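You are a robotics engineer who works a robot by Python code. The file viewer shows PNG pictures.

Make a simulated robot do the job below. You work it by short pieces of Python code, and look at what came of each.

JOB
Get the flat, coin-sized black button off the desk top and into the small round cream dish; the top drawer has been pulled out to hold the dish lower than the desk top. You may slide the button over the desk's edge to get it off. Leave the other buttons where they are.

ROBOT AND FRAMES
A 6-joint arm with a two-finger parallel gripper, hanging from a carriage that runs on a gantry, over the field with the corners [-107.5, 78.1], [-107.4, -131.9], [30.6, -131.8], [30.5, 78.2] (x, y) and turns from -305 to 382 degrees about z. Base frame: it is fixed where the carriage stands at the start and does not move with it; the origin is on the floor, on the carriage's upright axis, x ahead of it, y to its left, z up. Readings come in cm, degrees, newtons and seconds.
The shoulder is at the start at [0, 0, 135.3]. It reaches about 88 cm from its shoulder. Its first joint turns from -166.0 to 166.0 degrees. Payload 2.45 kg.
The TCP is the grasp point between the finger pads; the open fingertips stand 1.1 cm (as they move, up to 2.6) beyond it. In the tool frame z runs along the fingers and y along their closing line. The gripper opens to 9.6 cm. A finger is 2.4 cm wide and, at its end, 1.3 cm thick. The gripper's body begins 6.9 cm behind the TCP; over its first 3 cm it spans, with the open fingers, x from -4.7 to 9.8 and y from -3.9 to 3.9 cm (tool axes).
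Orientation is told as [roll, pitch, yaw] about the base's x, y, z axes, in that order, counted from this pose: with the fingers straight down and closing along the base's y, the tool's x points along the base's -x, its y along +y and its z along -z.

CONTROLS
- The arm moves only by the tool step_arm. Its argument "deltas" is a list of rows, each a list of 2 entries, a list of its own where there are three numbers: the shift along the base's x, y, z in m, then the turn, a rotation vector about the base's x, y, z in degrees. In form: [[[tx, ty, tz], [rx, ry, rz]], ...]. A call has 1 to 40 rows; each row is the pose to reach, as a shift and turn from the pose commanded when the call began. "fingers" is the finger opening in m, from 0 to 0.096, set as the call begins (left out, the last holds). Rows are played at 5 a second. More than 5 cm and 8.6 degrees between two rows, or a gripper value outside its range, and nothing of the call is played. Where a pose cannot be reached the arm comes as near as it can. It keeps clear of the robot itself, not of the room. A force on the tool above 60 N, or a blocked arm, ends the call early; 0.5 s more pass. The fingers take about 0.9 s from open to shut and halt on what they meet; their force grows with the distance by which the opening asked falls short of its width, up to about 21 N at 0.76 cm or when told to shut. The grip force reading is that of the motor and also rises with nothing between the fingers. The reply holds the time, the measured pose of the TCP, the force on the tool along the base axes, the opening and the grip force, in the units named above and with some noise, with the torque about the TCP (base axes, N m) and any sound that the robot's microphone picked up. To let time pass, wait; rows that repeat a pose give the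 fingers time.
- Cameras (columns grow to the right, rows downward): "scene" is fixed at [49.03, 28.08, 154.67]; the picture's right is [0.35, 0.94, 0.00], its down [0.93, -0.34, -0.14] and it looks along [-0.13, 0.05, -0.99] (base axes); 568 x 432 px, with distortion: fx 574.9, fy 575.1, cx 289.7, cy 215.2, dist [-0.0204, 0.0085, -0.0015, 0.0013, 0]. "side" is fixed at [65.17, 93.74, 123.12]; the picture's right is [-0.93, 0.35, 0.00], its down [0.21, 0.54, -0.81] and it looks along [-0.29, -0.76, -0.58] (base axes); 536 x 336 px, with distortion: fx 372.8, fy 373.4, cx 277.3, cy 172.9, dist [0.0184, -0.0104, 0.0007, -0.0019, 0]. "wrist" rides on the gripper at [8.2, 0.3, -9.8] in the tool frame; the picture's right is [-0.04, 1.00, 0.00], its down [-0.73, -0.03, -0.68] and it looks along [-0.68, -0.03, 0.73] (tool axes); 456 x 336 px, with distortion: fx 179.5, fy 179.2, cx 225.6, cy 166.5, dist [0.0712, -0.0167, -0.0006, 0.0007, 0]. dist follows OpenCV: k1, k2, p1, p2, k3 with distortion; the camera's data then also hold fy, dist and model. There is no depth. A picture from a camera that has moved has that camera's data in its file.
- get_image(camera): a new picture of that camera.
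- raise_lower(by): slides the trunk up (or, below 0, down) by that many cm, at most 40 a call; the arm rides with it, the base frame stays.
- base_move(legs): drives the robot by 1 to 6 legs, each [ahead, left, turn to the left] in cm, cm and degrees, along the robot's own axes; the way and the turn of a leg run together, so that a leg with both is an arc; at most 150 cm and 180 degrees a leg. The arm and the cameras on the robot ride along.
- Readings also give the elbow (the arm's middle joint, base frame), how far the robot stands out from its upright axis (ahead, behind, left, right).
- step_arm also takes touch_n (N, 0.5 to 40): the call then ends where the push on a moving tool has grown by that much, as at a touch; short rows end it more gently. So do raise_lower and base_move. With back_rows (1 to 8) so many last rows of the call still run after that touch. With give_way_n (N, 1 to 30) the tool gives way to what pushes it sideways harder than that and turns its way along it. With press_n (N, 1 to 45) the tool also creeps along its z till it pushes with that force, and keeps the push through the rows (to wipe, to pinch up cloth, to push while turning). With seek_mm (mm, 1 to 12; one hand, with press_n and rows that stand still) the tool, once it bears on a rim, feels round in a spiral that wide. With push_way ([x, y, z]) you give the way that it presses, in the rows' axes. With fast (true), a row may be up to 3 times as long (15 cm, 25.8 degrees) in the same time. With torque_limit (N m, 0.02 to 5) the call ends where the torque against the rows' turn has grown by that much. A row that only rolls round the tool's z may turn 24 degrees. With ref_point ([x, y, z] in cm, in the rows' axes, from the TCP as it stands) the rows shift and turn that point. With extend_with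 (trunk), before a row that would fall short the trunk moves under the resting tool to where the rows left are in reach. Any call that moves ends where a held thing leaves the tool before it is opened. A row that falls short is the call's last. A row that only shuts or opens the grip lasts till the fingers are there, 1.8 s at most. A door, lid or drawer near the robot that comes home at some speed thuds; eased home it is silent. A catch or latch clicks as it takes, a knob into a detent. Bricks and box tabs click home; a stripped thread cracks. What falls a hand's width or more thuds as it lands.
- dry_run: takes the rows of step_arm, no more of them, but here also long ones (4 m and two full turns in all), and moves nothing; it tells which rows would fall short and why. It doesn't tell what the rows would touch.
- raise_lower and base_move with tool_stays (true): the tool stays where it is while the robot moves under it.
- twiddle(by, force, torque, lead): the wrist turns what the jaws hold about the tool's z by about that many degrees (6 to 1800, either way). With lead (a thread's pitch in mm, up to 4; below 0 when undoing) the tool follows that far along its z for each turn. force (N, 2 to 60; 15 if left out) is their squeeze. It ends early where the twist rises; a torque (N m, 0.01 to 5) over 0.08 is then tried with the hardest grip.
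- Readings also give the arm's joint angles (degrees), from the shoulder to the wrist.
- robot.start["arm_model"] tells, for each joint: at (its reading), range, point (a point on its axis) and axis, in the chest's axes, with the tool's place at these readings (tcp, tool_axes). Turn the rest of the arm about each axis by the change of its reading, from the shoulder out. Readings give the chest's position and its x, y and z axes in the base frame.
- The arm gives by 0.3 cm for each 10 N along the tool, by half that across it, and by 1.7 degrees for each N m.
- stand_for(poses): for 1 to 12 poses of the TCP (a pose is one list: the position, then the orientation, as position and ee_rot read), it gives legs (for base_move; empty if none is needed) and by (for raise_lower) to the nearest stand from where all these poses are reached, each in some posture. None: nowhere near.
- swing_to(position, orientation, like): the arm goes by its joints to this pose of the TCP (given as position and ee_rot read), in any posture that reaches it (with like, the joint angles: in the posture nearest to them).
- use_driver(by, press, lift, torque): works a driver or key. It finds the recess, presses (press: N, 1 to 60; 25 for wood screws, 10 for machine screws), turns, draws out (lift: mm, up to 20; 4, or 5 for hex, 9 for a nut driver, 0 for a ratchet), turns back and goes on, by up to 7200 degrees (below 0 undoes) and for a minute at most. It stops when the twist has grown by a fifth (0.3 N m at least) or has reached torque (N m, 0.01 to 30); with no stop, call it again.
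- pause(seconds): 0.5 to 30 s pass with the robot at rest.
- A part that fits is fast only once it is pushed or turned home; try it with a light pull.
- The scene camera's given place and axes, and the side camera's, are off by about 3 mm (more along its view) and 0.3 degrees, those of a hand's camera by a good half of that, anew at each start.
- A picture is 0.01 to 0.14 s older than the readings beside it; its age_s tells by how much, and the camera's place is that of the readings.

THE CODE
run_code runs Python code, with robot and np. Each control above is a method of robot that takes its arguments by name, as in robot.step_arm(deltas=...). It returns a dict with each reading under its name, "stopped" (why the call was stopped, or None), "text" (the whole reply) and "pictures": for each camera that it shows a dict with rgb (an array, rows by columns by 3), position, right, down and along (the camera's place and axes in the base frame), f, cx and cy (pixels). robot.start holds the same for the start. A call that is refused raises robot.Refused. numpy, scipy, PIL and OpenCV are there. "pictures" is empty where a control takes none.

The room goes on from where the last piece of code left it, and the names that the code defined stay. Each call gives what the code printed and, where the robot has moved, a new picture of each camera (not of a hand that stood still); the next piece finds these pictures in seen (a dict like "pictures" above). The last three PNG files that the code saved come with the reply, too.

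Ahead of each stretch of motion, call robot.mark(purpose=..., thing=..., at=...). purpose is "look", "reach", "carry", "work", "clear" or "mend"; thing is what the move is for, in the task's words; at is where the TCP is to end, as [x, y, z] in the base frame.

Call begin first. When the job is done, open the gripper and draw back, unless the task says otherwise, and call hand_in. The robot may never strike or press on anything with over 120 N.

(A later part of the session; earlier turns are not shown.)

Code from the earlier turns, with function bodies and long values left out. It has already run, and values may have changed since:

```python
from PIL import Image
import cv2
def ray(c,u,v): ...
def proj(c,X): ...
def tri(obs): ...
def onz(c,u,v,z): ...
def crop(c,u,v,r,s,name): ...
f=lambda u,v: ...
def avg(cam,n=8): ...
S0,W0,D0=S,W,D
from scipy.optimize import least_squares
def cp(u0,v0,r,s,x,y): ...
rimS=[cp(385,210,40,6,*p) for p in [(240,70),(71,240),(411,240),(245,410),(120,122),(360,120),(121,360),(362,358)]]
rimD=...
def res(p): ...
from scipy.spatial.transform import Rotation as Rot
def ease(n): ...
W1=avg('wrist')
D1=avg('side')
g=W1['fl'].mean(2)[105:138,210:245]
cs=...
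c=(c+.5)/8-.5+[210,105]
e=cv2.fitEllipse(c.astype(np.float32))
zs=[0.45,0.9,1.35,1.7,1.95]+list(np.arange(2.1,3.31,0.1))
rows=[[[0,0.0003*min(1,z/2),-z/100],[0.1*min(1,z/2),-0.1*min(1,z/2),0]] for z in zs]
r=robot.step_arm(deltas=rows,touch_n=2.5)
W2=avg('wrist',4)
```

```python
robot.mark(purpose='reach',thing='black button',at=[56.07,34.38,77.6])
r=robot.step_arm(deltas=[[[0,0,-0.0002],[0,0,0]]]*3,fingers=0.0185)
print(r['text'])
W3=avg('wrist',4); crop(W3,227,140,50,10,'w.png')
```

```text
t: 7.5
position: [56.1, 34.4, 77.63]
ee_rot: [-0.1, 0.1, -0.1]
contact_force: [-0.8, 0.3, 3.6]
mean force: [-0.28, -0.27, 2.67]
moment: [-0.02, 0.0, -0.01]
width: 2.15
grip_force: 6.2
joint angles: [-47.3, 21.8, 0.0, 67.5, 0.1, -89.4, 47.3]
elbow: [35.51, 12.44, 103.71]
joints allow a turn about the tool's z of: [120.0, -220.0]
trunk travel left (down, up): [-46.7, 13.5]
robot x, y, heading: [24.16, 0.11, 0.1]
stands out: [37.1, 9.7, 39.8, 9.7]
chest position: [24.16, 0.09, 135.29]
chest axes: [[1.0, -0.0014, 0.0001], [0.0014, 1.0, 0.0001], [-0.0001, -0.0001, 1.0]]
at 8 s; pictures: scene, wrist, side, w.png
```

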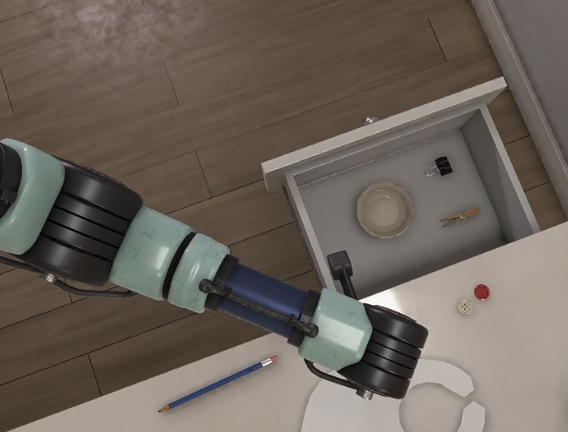

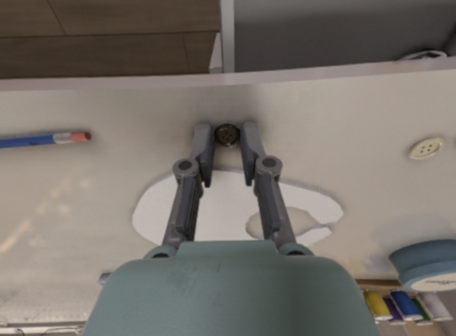

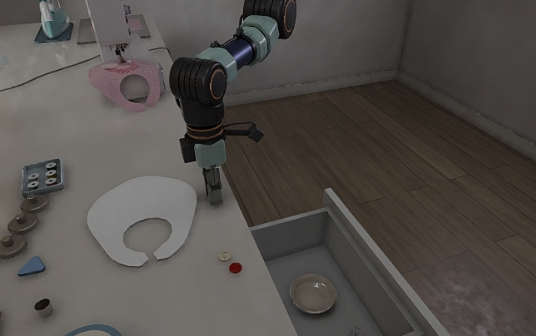

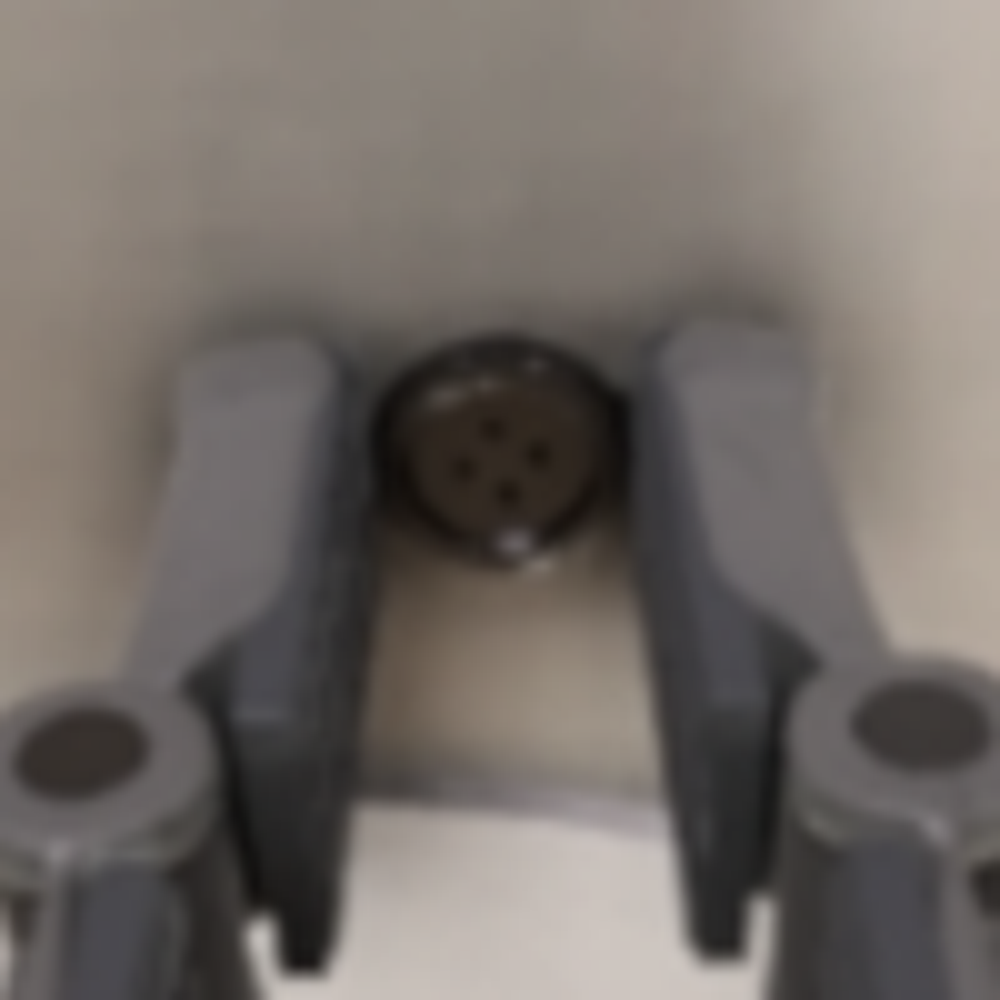

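```python
robot.mark(purpose='carry',thing='black button',at=[40.2,49.1,55.9])
rows=[[[0,0,0.025*s],[0,0,0]] for s in ease(5)]
r=robot.step_arm(deltas=rows)
print(r['text'])
W4=avg('wrist',4); crop(W4,227,140,50,10,'w.png')
D4=avg('side',4); crop(D4,214,185,30,14,None).point(lambda v:min(255,int(v*1.8))).save('s.png')
```

```text
t: 8.8
position: [56.01, 34.29, 80.11]
ee_rot: [-0.1, 0.1, -0.1]
contact_force: [-0.5, 0.7, 0.2]
moment: [0.01, 0.02, -0.01]
width: 2.15
grip_force: 6.4
joint angles: [-47.3, 21.1, 0.0, 73.2, 0.1, -94.4, 47.3]
elbow: [35.25, 11.83, 103.85]
joints allow a turn about the tool's z of: [120.0, -220.0]
trunk travel left (down, up): [-46.7, 13.5]
robot x, y, heading: [24.16, 0.11, 0.1]
stands out: [37.0, 9.7, 39.6, 9.7]
chest position: [24.16, 0.08, 135.28]
chest axes: [[1.0, -0.0014, 0.0], [0.0014, 1.0, 0.0], [0.0, 0.0, 1.0]]
at 9 s; pictures: scene, wrist, side, w.png, s.png
```

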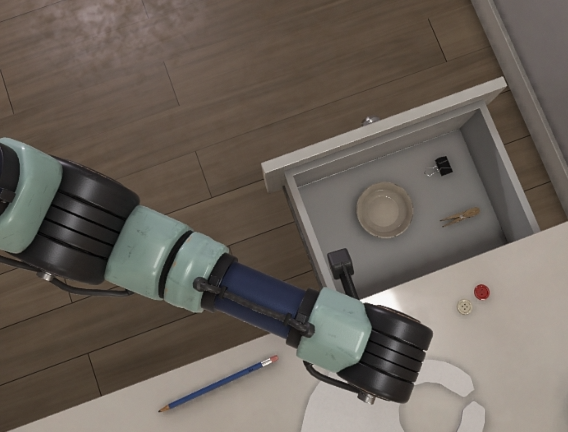

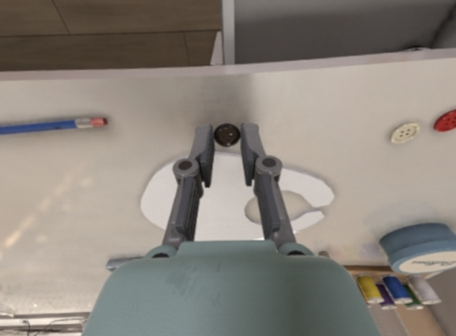

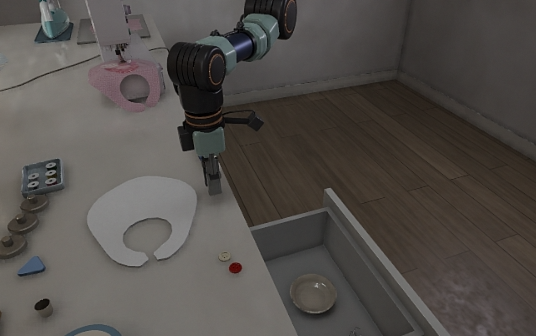

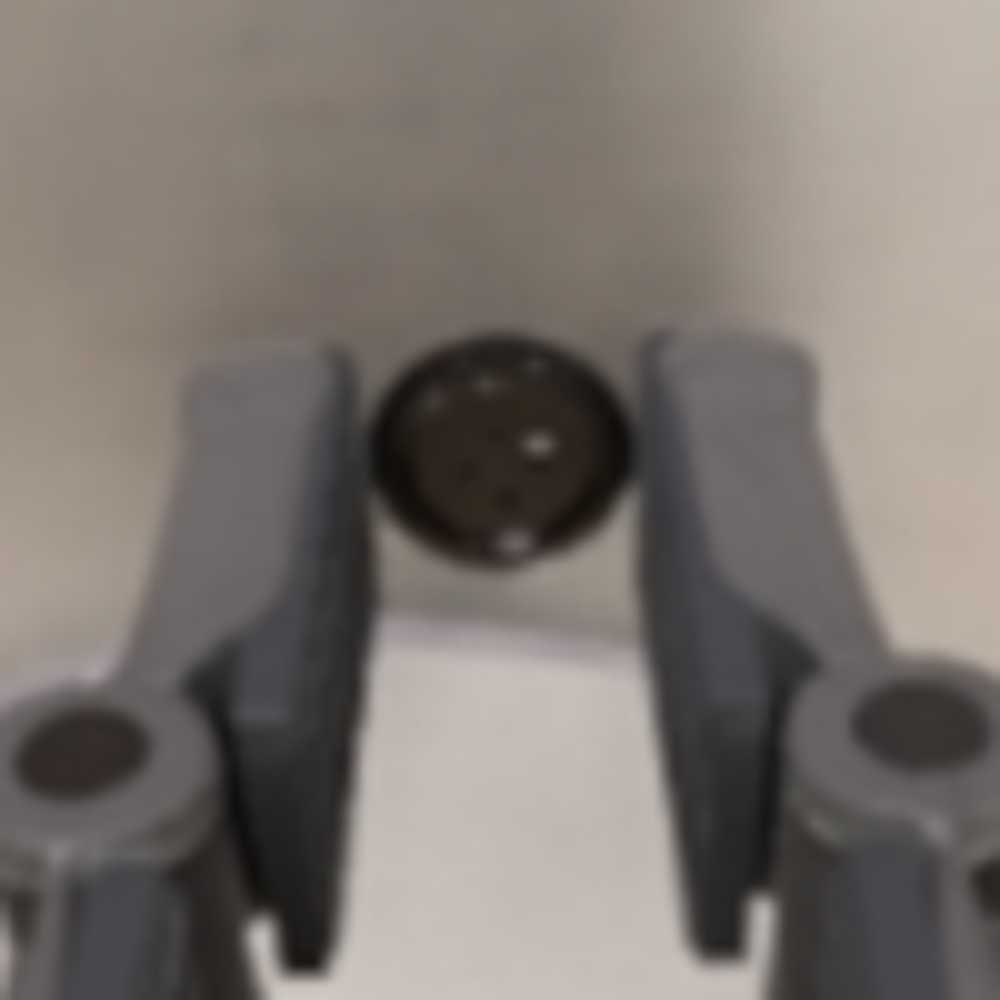

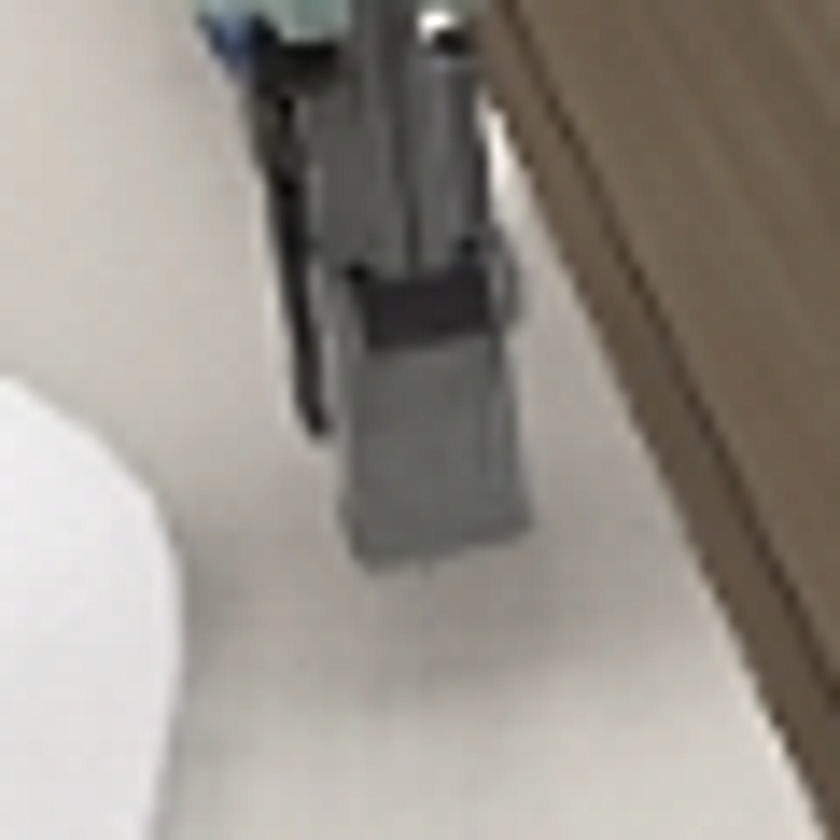

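```python
p=np.array(r['position']); tgt=np.array([40.1,49.15,79.0]); dlt=tgt-p
rows=[]
for s in ease(15):
    q=np.array([dlt[0]*(s-0.25*s*(1-s)),dlt[1]*(s+0.25*s*(1-s)),dlt[2]*s**3])
    rows.append([(q/100).tolist(),[0,0,75*s]])
d=robot.dry_run(deltas=rows); print(d['text'])
if 'every row is in reach' in d['text']:
    r=robot.step_arm(deltas=rows); print(r['text'])
    W5=avg('wrist',4)
    Image.fromarray(W5['rgb']).resize((456*3,336*3),Image.BICUBIC).save('w.png')
```

```text
every row is in reach
t: 12.1
position: [40.22, 49.15, 78.86]
ee_rot: [0.0, 0.2, 74.9]
contact_force: [0.1, 0.2, 0.0]
moment: [-0.01, -0.04, -0.02]
width: 2.15
grip_force: 5.4
joint angles: [-72.3, 32.0, 0.0, 53.4, 0.0, -85.5, -2.7]
elbow: [31.2, 20.78, 107.09]
joints allow a turn about the tool's z of: [170.0, -170.0]
trunk travel left (down, up): [-46.7, 13.5]
robot x, y, heading: [24.16, 0.11, 0.1]
stands out: [32.2, 9.4, 54.3, 9.4]
chest position: [24.15, 0.09, 135.28]
chest axes: [[1.0, -0.0014, -0.0001], [0.0014, 1.0, 0.0001], [0.0001, -0.0001, 1.0]]
at 12 s; pictures: scene, wrist, side, w.png
```

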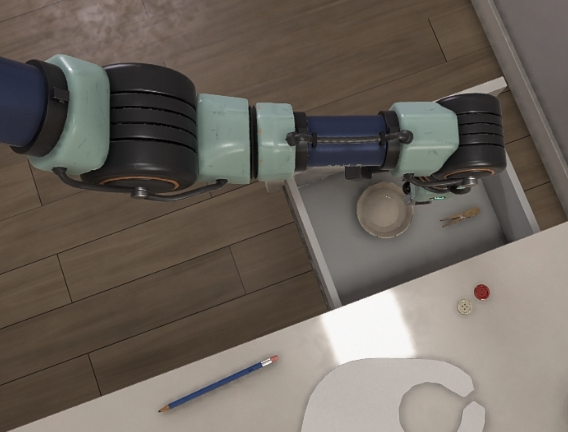

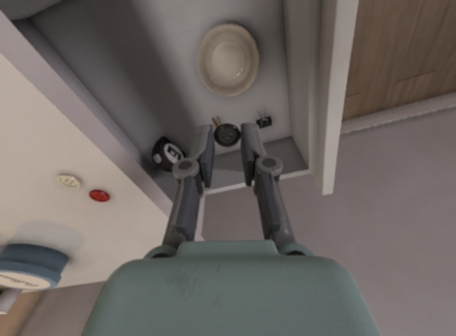

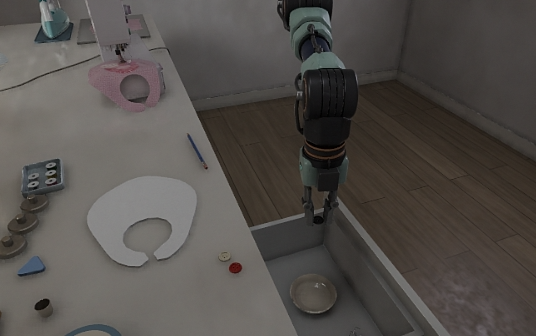

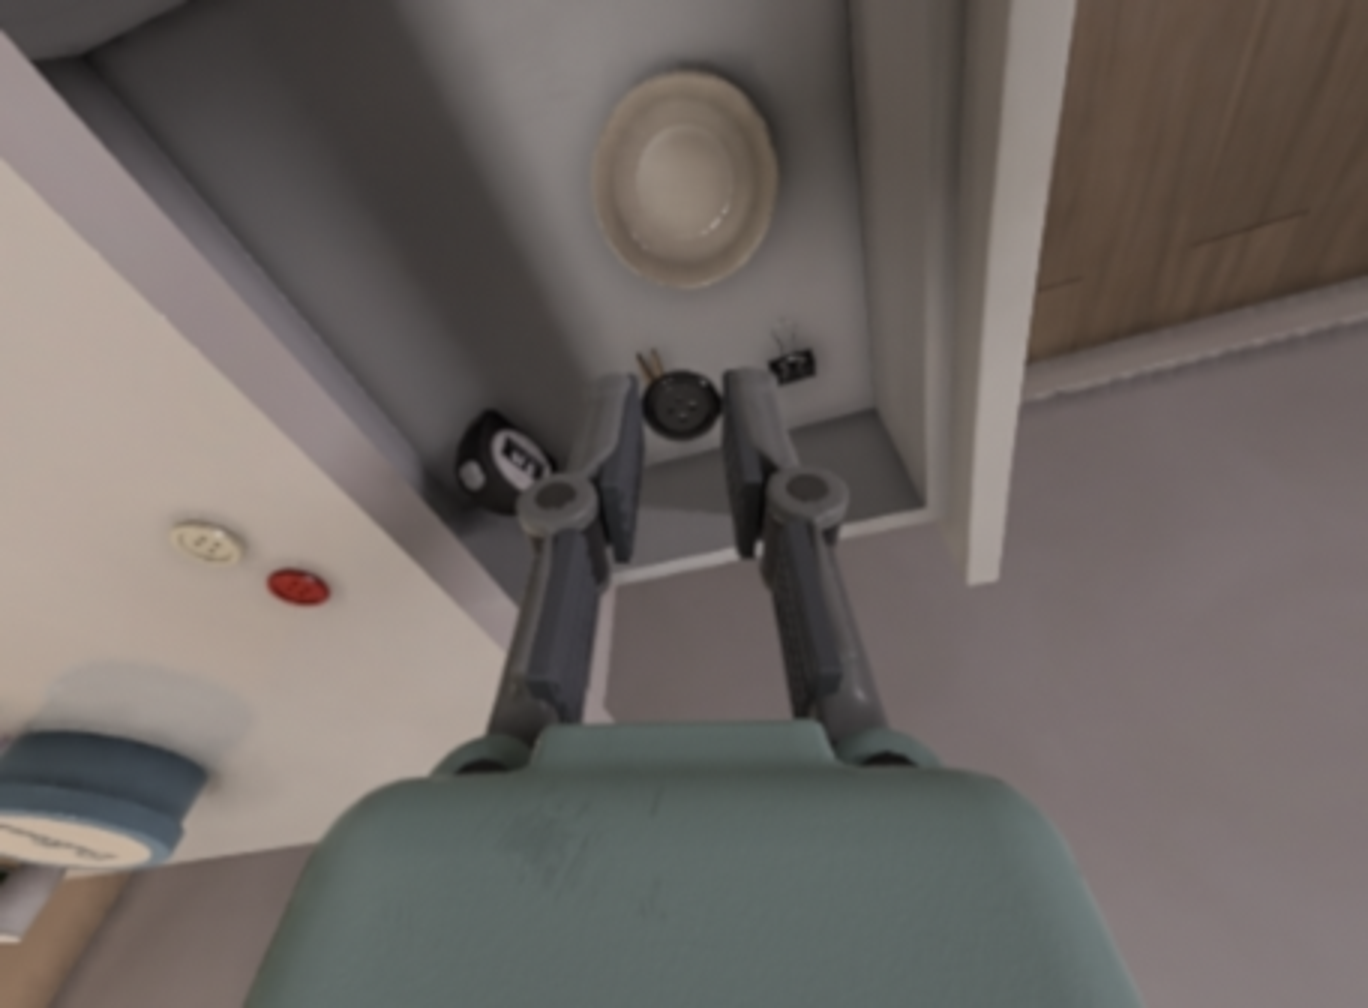

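```python
rimW=[f(*q) for q in [(685,69),(592,178),(778,175),(688,287),(620,98),(750,100),(618,252),(752,254)]]
def res(p):
    rr=[]
    for c,pts in ((S0,rimS),(D0,rimD),(W5,rimW)):
        for q in pts:
            X=onz(c,*q,p[2]); rr.append(np.hypot(X[0]-p[0],X[1]-p[1])-p[3])
    return rr
s=least_squares(res,[40,49,55,5]);print('dish',s.x,s.fun)
X=np.array([onz(W5,*q,55.3) for q in rimW]);e=cv2.fitEllipse(X[:,:2].astype(np.float32));print(e)
if np.hypot(e[0][0]-40.2,e[0][1]-49.15)<1:
    r=robot.raise_lower(by=-19.5); print(r['text'])
    W6=avg('wrist',4)
    Image.fromarray(W6['rgb']).resize((456*3,336*3),Image.BICUBIC).save('w.png')
    D6=avg('side',4); crop(D6,310,255,80,6,None).point(lambda v:min(255,int(v*1.8))).save('s.png')
```

```text
dish [40.04 49.09 55.2   5.02] [-0.38 -0.08 -0.    0.38 -0.41 -0.23  0.27  0.19  0.14 -0.05  0.14  0.07
 -0.15 -0.01 -0.11  0.12 -0.   -0.25  0.24  0.08 -0.09  0.13 -0.26  0.28]
((39.79027557373047, 49.16461181640625), (9.906081199645996, 10.15946102142334), 20.38847541809082)
t: 15.0
position: [40.17, 49.19, 59.49]
ee_rot: [0.1, 0.1, 74.9]
contact_force: [-0.4, -0.4, 0.2]
moment: [0.0, 0.04, 0.02]
width: 2.15
grip_force: 6.4
joint angles: [-72.2, 31.9, 0.0, 53.7, 0.0, -85.7, -2.7]
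elbow: [30.93, 20.59, 87.58]
trunk travel left (down, up): [-27.2, 33.0]
robot x, y, heading: [24.16, 0.11, 0.1]
stands out: [32.2, 9.4, 54.3, 9.4]
chest position: [24.27, -0.0, 115.76]
chest axes: [[1.0, -0.0014, 0.0], [0.0014, 1.0, 0.0], [0.0, 0.0, 1.0]]
at 15 s; pictures: scene, wrist, side, w.png, s.png
```

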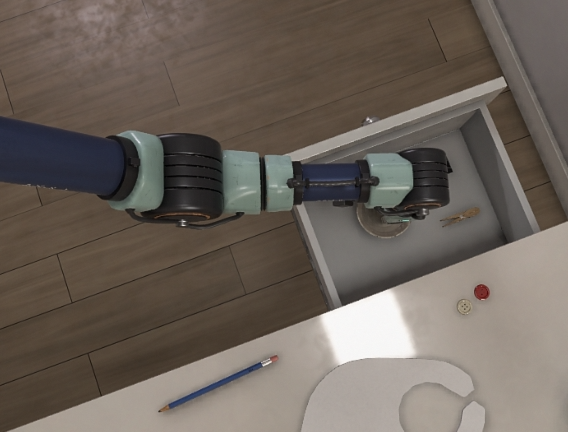

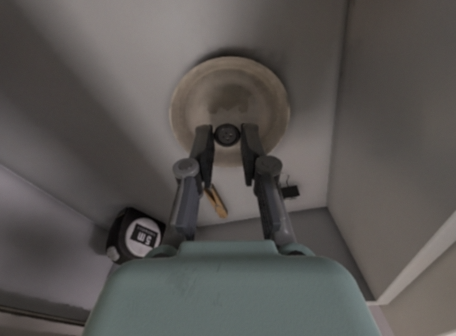

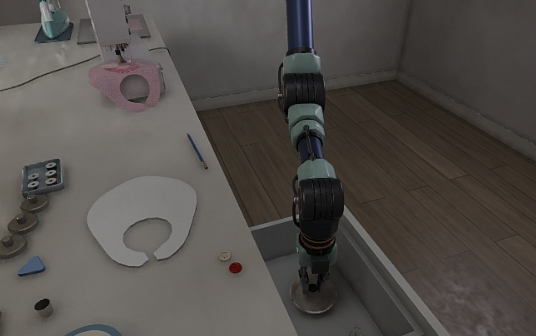

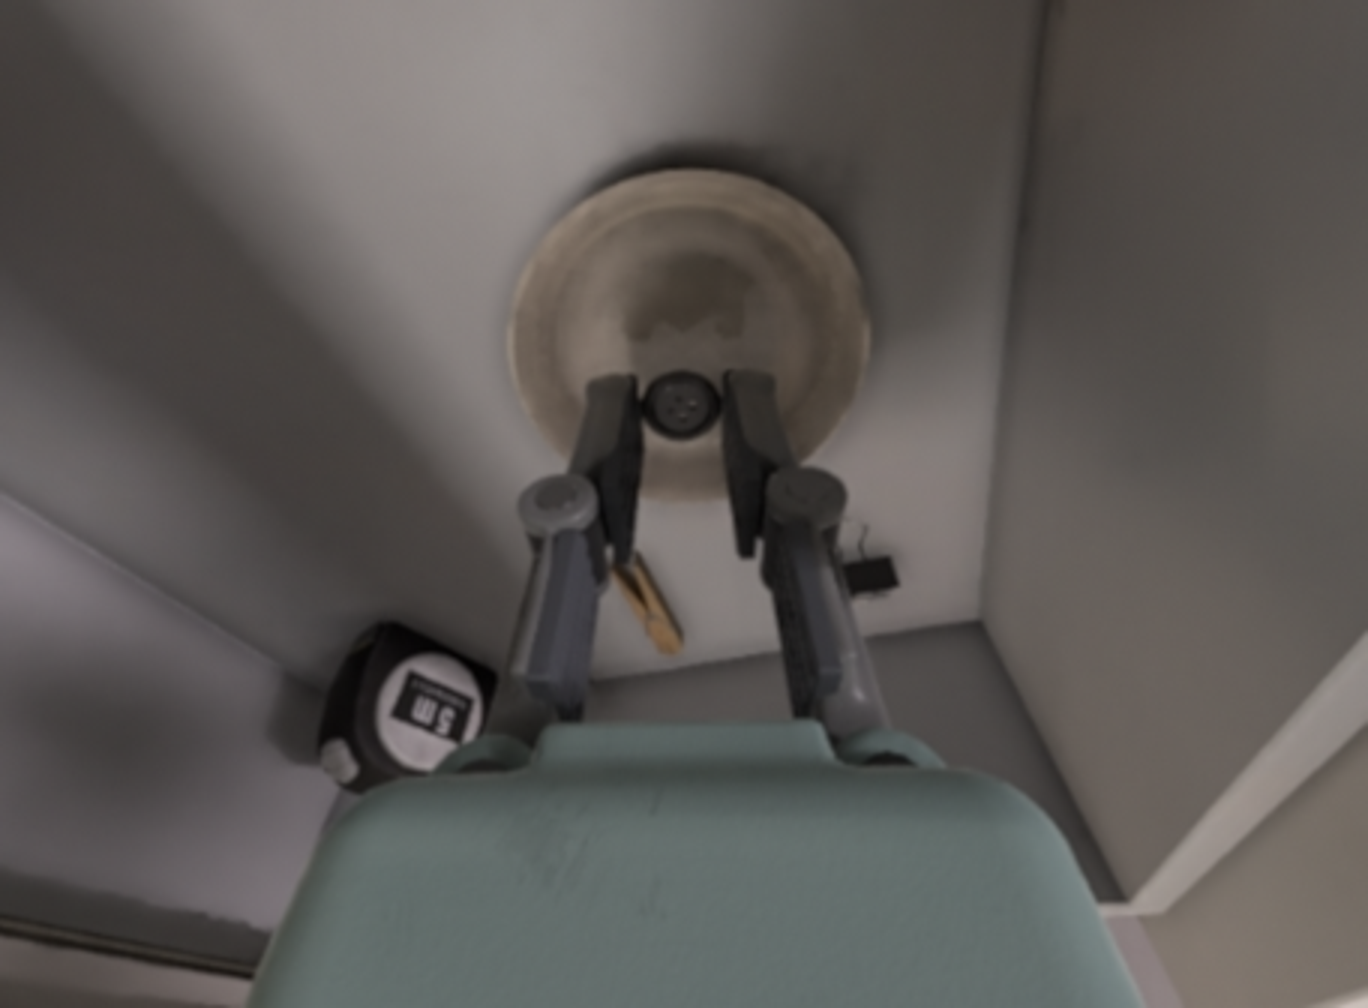

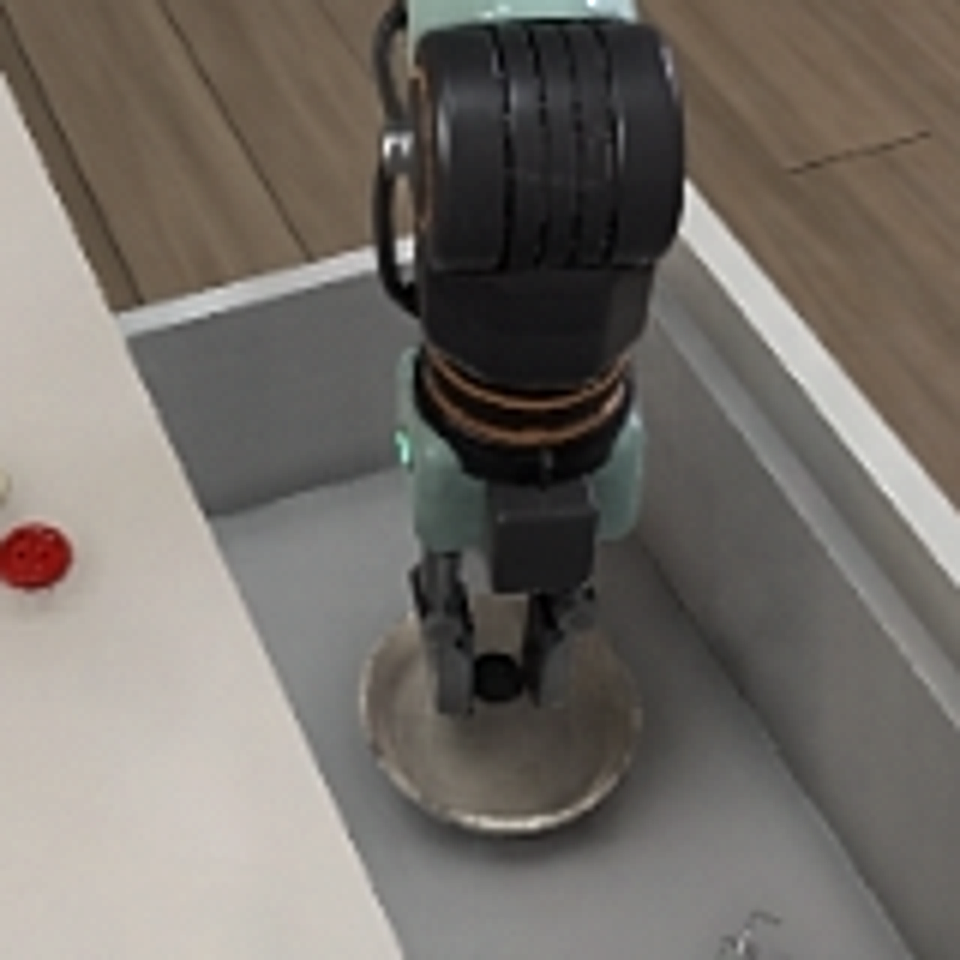

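```python
rimW6=[f(*q) for q in [(690,168),(507,335),(872,330),(680,499),(565,208),(815,212),(545,440),(830,440)]]
def res(p):
    rr=[]
    for c,pts in ((W6,rimW6),(W5,rimW)):
        for q in pts:
            X=onz(c,*q,p[2]); rr.append(np.hypot(X[0]-p[0],X[1]-p[1])-p[3])
    return rr
s=least_squares(res,[40,49,55,5]);print('dish',s.x,s.fun)
p=np.array(r['position']); cxy=0.7*s.x[:2]+0.3*np.array([40.18,49.06]); dxy=np.clip(cxy-p[:2],-.5,.5); print(dxy)
zs=[0.45,0.95,1.45,1.95,2.4,2.75,3.0]+list(np.arange(3.15,4.7,0.13))
rows=[[[dxy[0]/100*min(1,z/2),dxy[1]/100*min(1,z/2),-z/100],[0,0,0]] for z in zs]
d=robot.dry_run(deltas=rows); print(d['text'])
if 'every row is in reach' in d['text']:
    r=robot.step_arm(deltas=rows,touch_n=2.5); print(r['text'])
    W7=avg('wrist',4); crop(W7,227,130,90,6,None).point(lambda v:min(255,int(v*1.5))).save('w.png')
    D7=avg('side',4); crop(D7,310,280,50,8,None).point(lambda v:min(255,int(v*1.8))).save('s.png')
```

```text
dish [39.82 49.19 54.88  5.13] [ 0.04  0.08  0.08 -0.12  0.16  0.05  0.09  0.08 -0.12 -0.08 -0.07  0.05
 -0.04 -0.14 -0.1   0.05]
[-0.25 -0.04]
every row is in reach
t: 17.5
position: [40.06, 49.33, 56.35]
ee_rot: [0.1, 0.2, 74.9]
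contact_force: [0.3, -0.4, 0.1]
moment: [0.0, 0.01, 0.04]
width: 2.15
grip_force: 6.1
joint angles: [-72.4, 33.9, 0.0, 44.0, 0.0, -78.1, -2.5]
elbow: [31.05, 21.82, 88.69]
joints allow a turn about the tool's z of: [170.0, -170.0]
trunk travel left (down, up): [-27.2, 33.0]
robot x, y, heading: [24.16, 0.11, 0.1]
stands out: [32.2, 9.4, 54.2, 9.4]
chest position: [24.27, -0.0, 115.75]
chest axes: [[1.0, -0.0014, 0.0], [0.0014, 1.0, 0.0], [0.0, 0.0, 1.0]]
stopped in row 10: the force on the tool changed by as much as was asked; the commanded pose now lies on the row's line, as far along as the tool got
at 17 s; pictures: scene, wrist, side, w.png, s.png
```

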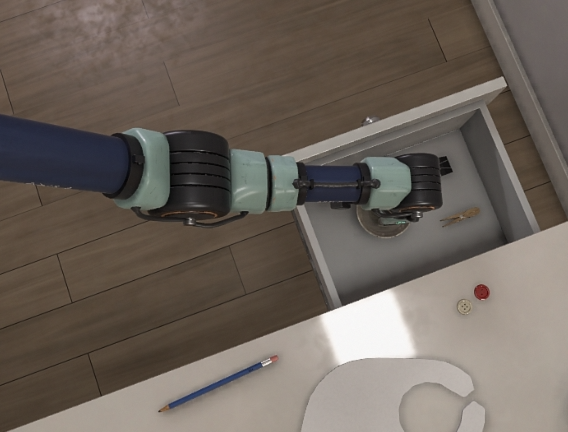

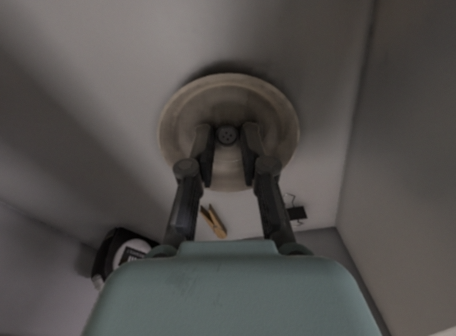

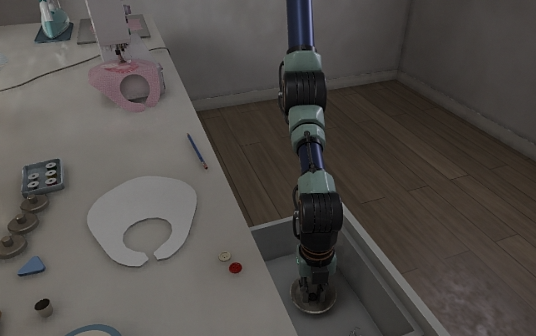

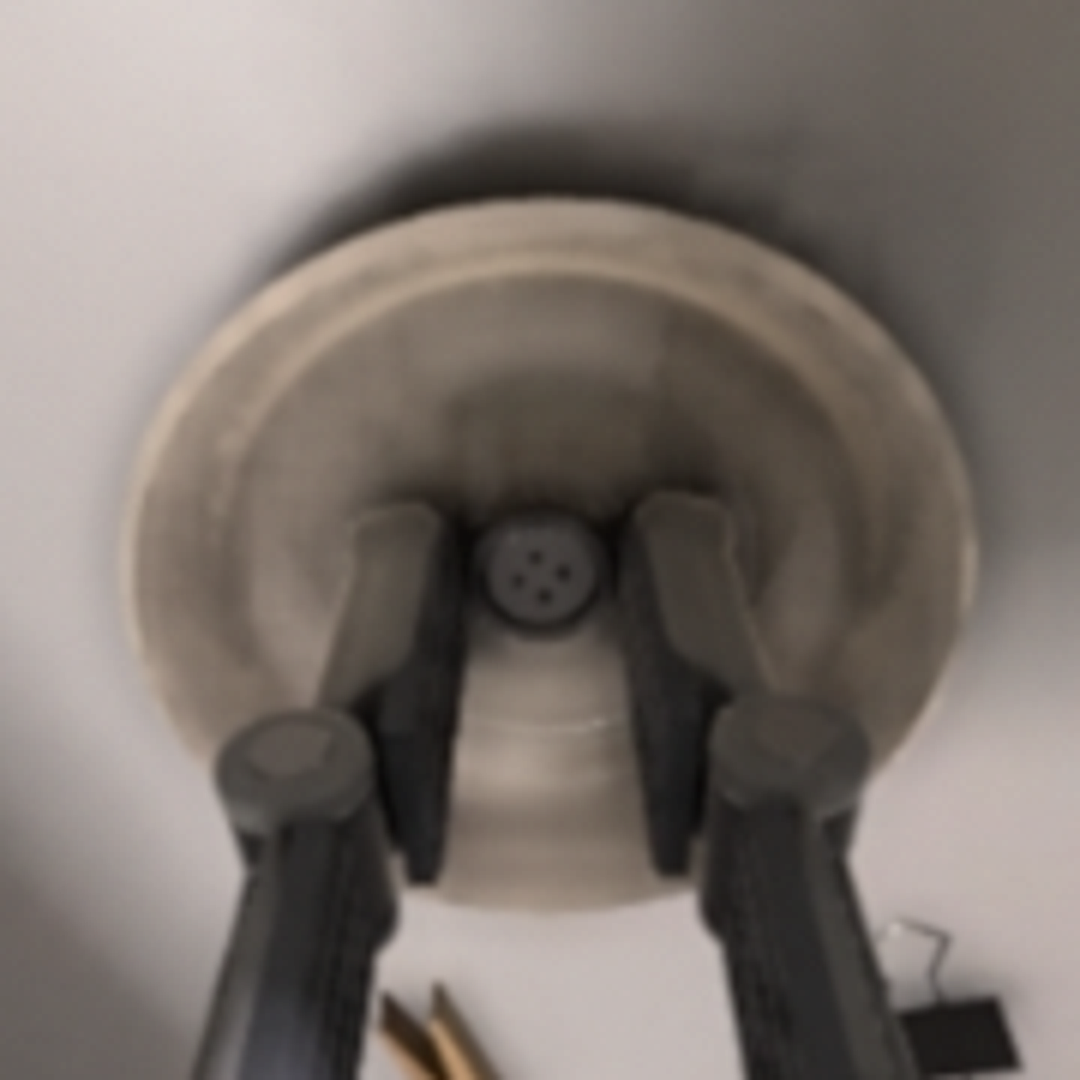

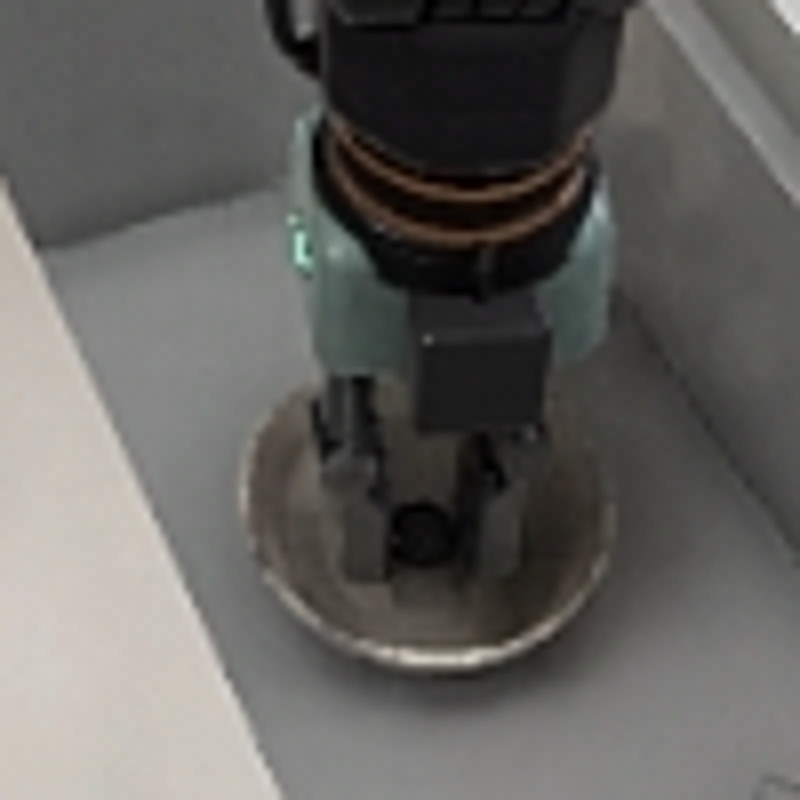

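```python
robot.mark(purpose='clear',thing='black button',at=[40.1,49.3,87.0])
rows=[[[0,0,z/100],[0,0,0]] for z in (0.05,0.12,0.35,1.3,3.0)]
r=robot.step_arm(deltas=rows,fingers=0.029); print(r['text'])
if r['width']>2.6 and r['position'][2]>58.8:
    rows=[[[0,0,z/100],[0,0,0]] for z in (1.6,3.6,5.6,7.2,8.0)]
    r=robot.step_arm(deltas=rows,fingers=0.085); print(r['text'])
    if r['stopped'] is None:
        r=robot.raise_lower(by=19.5); print(r['text'])
W8=avg('wrist',4);S8=avg('scene',4);D8=avg('side',4)
ims=[crop(S8,385,210,40,6,None),crop(D8,313,293,40,6,None),crop(W8,228,50,40,6,None)]
o=Image.new('RGB',(480*3,480))
for i,im in enumerate(ims): o.paste(im,(480*i,0))
o.save('d.png')
```

```text
t: 19.2
position: [40.0, 49.09, 59.2]
ee_rot: [0.1, 0.1, 74.9]
contact_force: [-0.7, -0.3, 0.0]
moment: [0.0, 0.03, 0.0]
width: 2.92
grip_force: 0.1
joint angles: [-72.4, 31.5, 0.0, 54.0, 0.0, -85.6, -2.5]
elbow: [30.79, 20.62, 87.44]
joints allow a turn about the tool's z of: [170.0, -170.0]
trunk travel left (down, up): [-27.2, 33.0]
robot x, y, heading: [24.16, 0.11, 0.1]
stands out: [32.2, 9.4, 54.1, 9.4]
chest position: [24.27, 0.01, 115.75]
chest axes: [[1.0, -0.0014, 0.0], [0.0014, 1.0, 0.0], [0.0, 0.0, 1.0]]
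t: 20.5
position: [39.97, 49.19, 67.23]
ee_rot: [-0.1, -0.2, 74.9]
contact_force: [0.3, 0.6, -1.0]
moment: [-0.02, -0.04, -0.04]
width: 8.54
grip_force: 0.1
joint angles: [-72.4, 30.2, 0.0, 71.2, 0.0, -101.3, -2.5]
elbow: [30.82, 20.07, 86.86]
joints allow a turn about the tool's z of: [170.0, -170.0]
trunk travel left (down, up): [-27.2, 33.0]
robot x, y, heading: [24.16, 0.11, 0.1]
stands out: [32.2, 9.4, 54.1, 9.4]
chest position: [24.27, -0.0, 115.76]
chest axes: [[1.0, -0.0014, 0.0], [0.0014, 1.0, 0.0], [0.0, 0.0, 1.0]]
t: 23.4
position: [39.91, 49.15, 86.66]
ee_rot: [-0.1, -0.1, 74.9]
contact_force: [0.2, 0.3, 0.6]
moment: [0.0, -0.03, 0.0]
width: 8.54
grip_force: 0.0
joint angles: [-72.4, 30.4, 0.0, 70.9, 0.0, -101.2, -2.5]
elbow: [30.53, 20.09, 106.64]
trunk travel left (down, up): [-46.7, 13.5]
robot x, y, heading: [24.16, 0.11, 0.1]
stands out: [32.2, 9.4, 54.1, 9.4]
chest position: [24.25, 0.1, 135.2]
chest axes: [[1.0, -0.0014, 0.0], [0.0014, 1.0, 0.0], [0.0, 0.0, 1.0]]
at 23 s; pictures: scene, wrist, side, d.png
```

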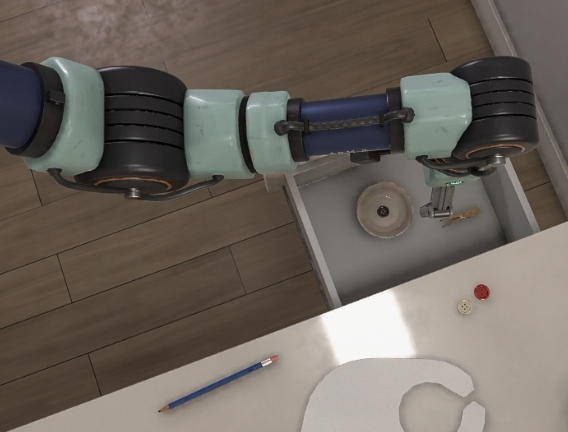

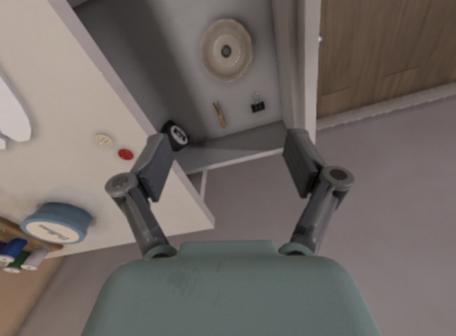

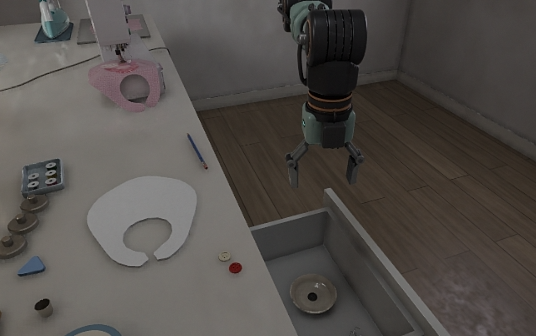

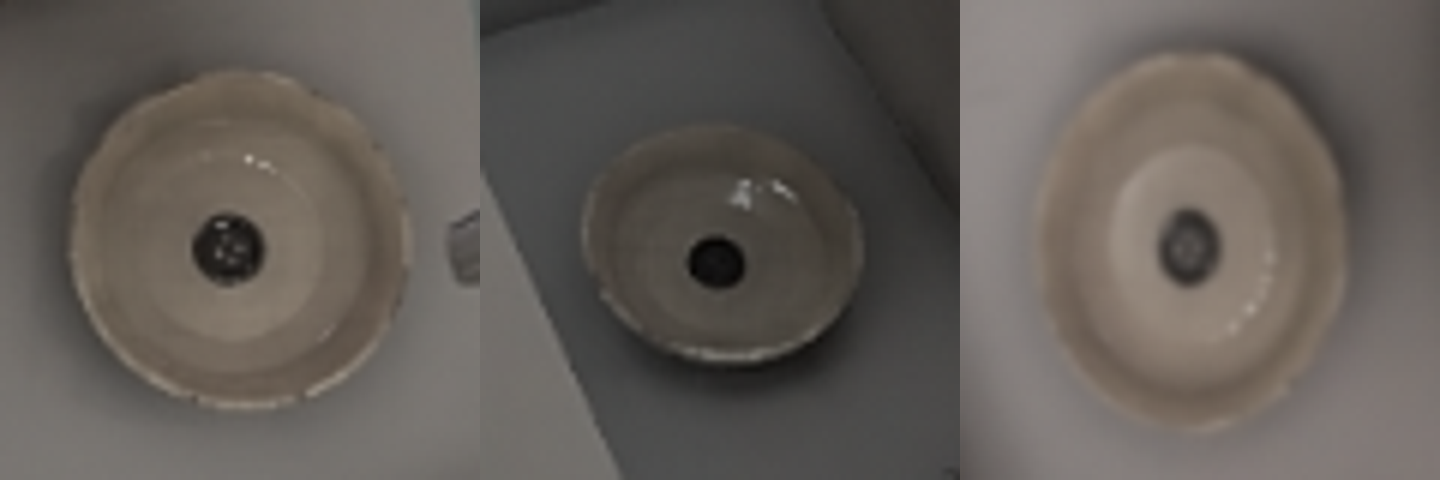

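Request:
hand_in()

```text
Handed in.
```

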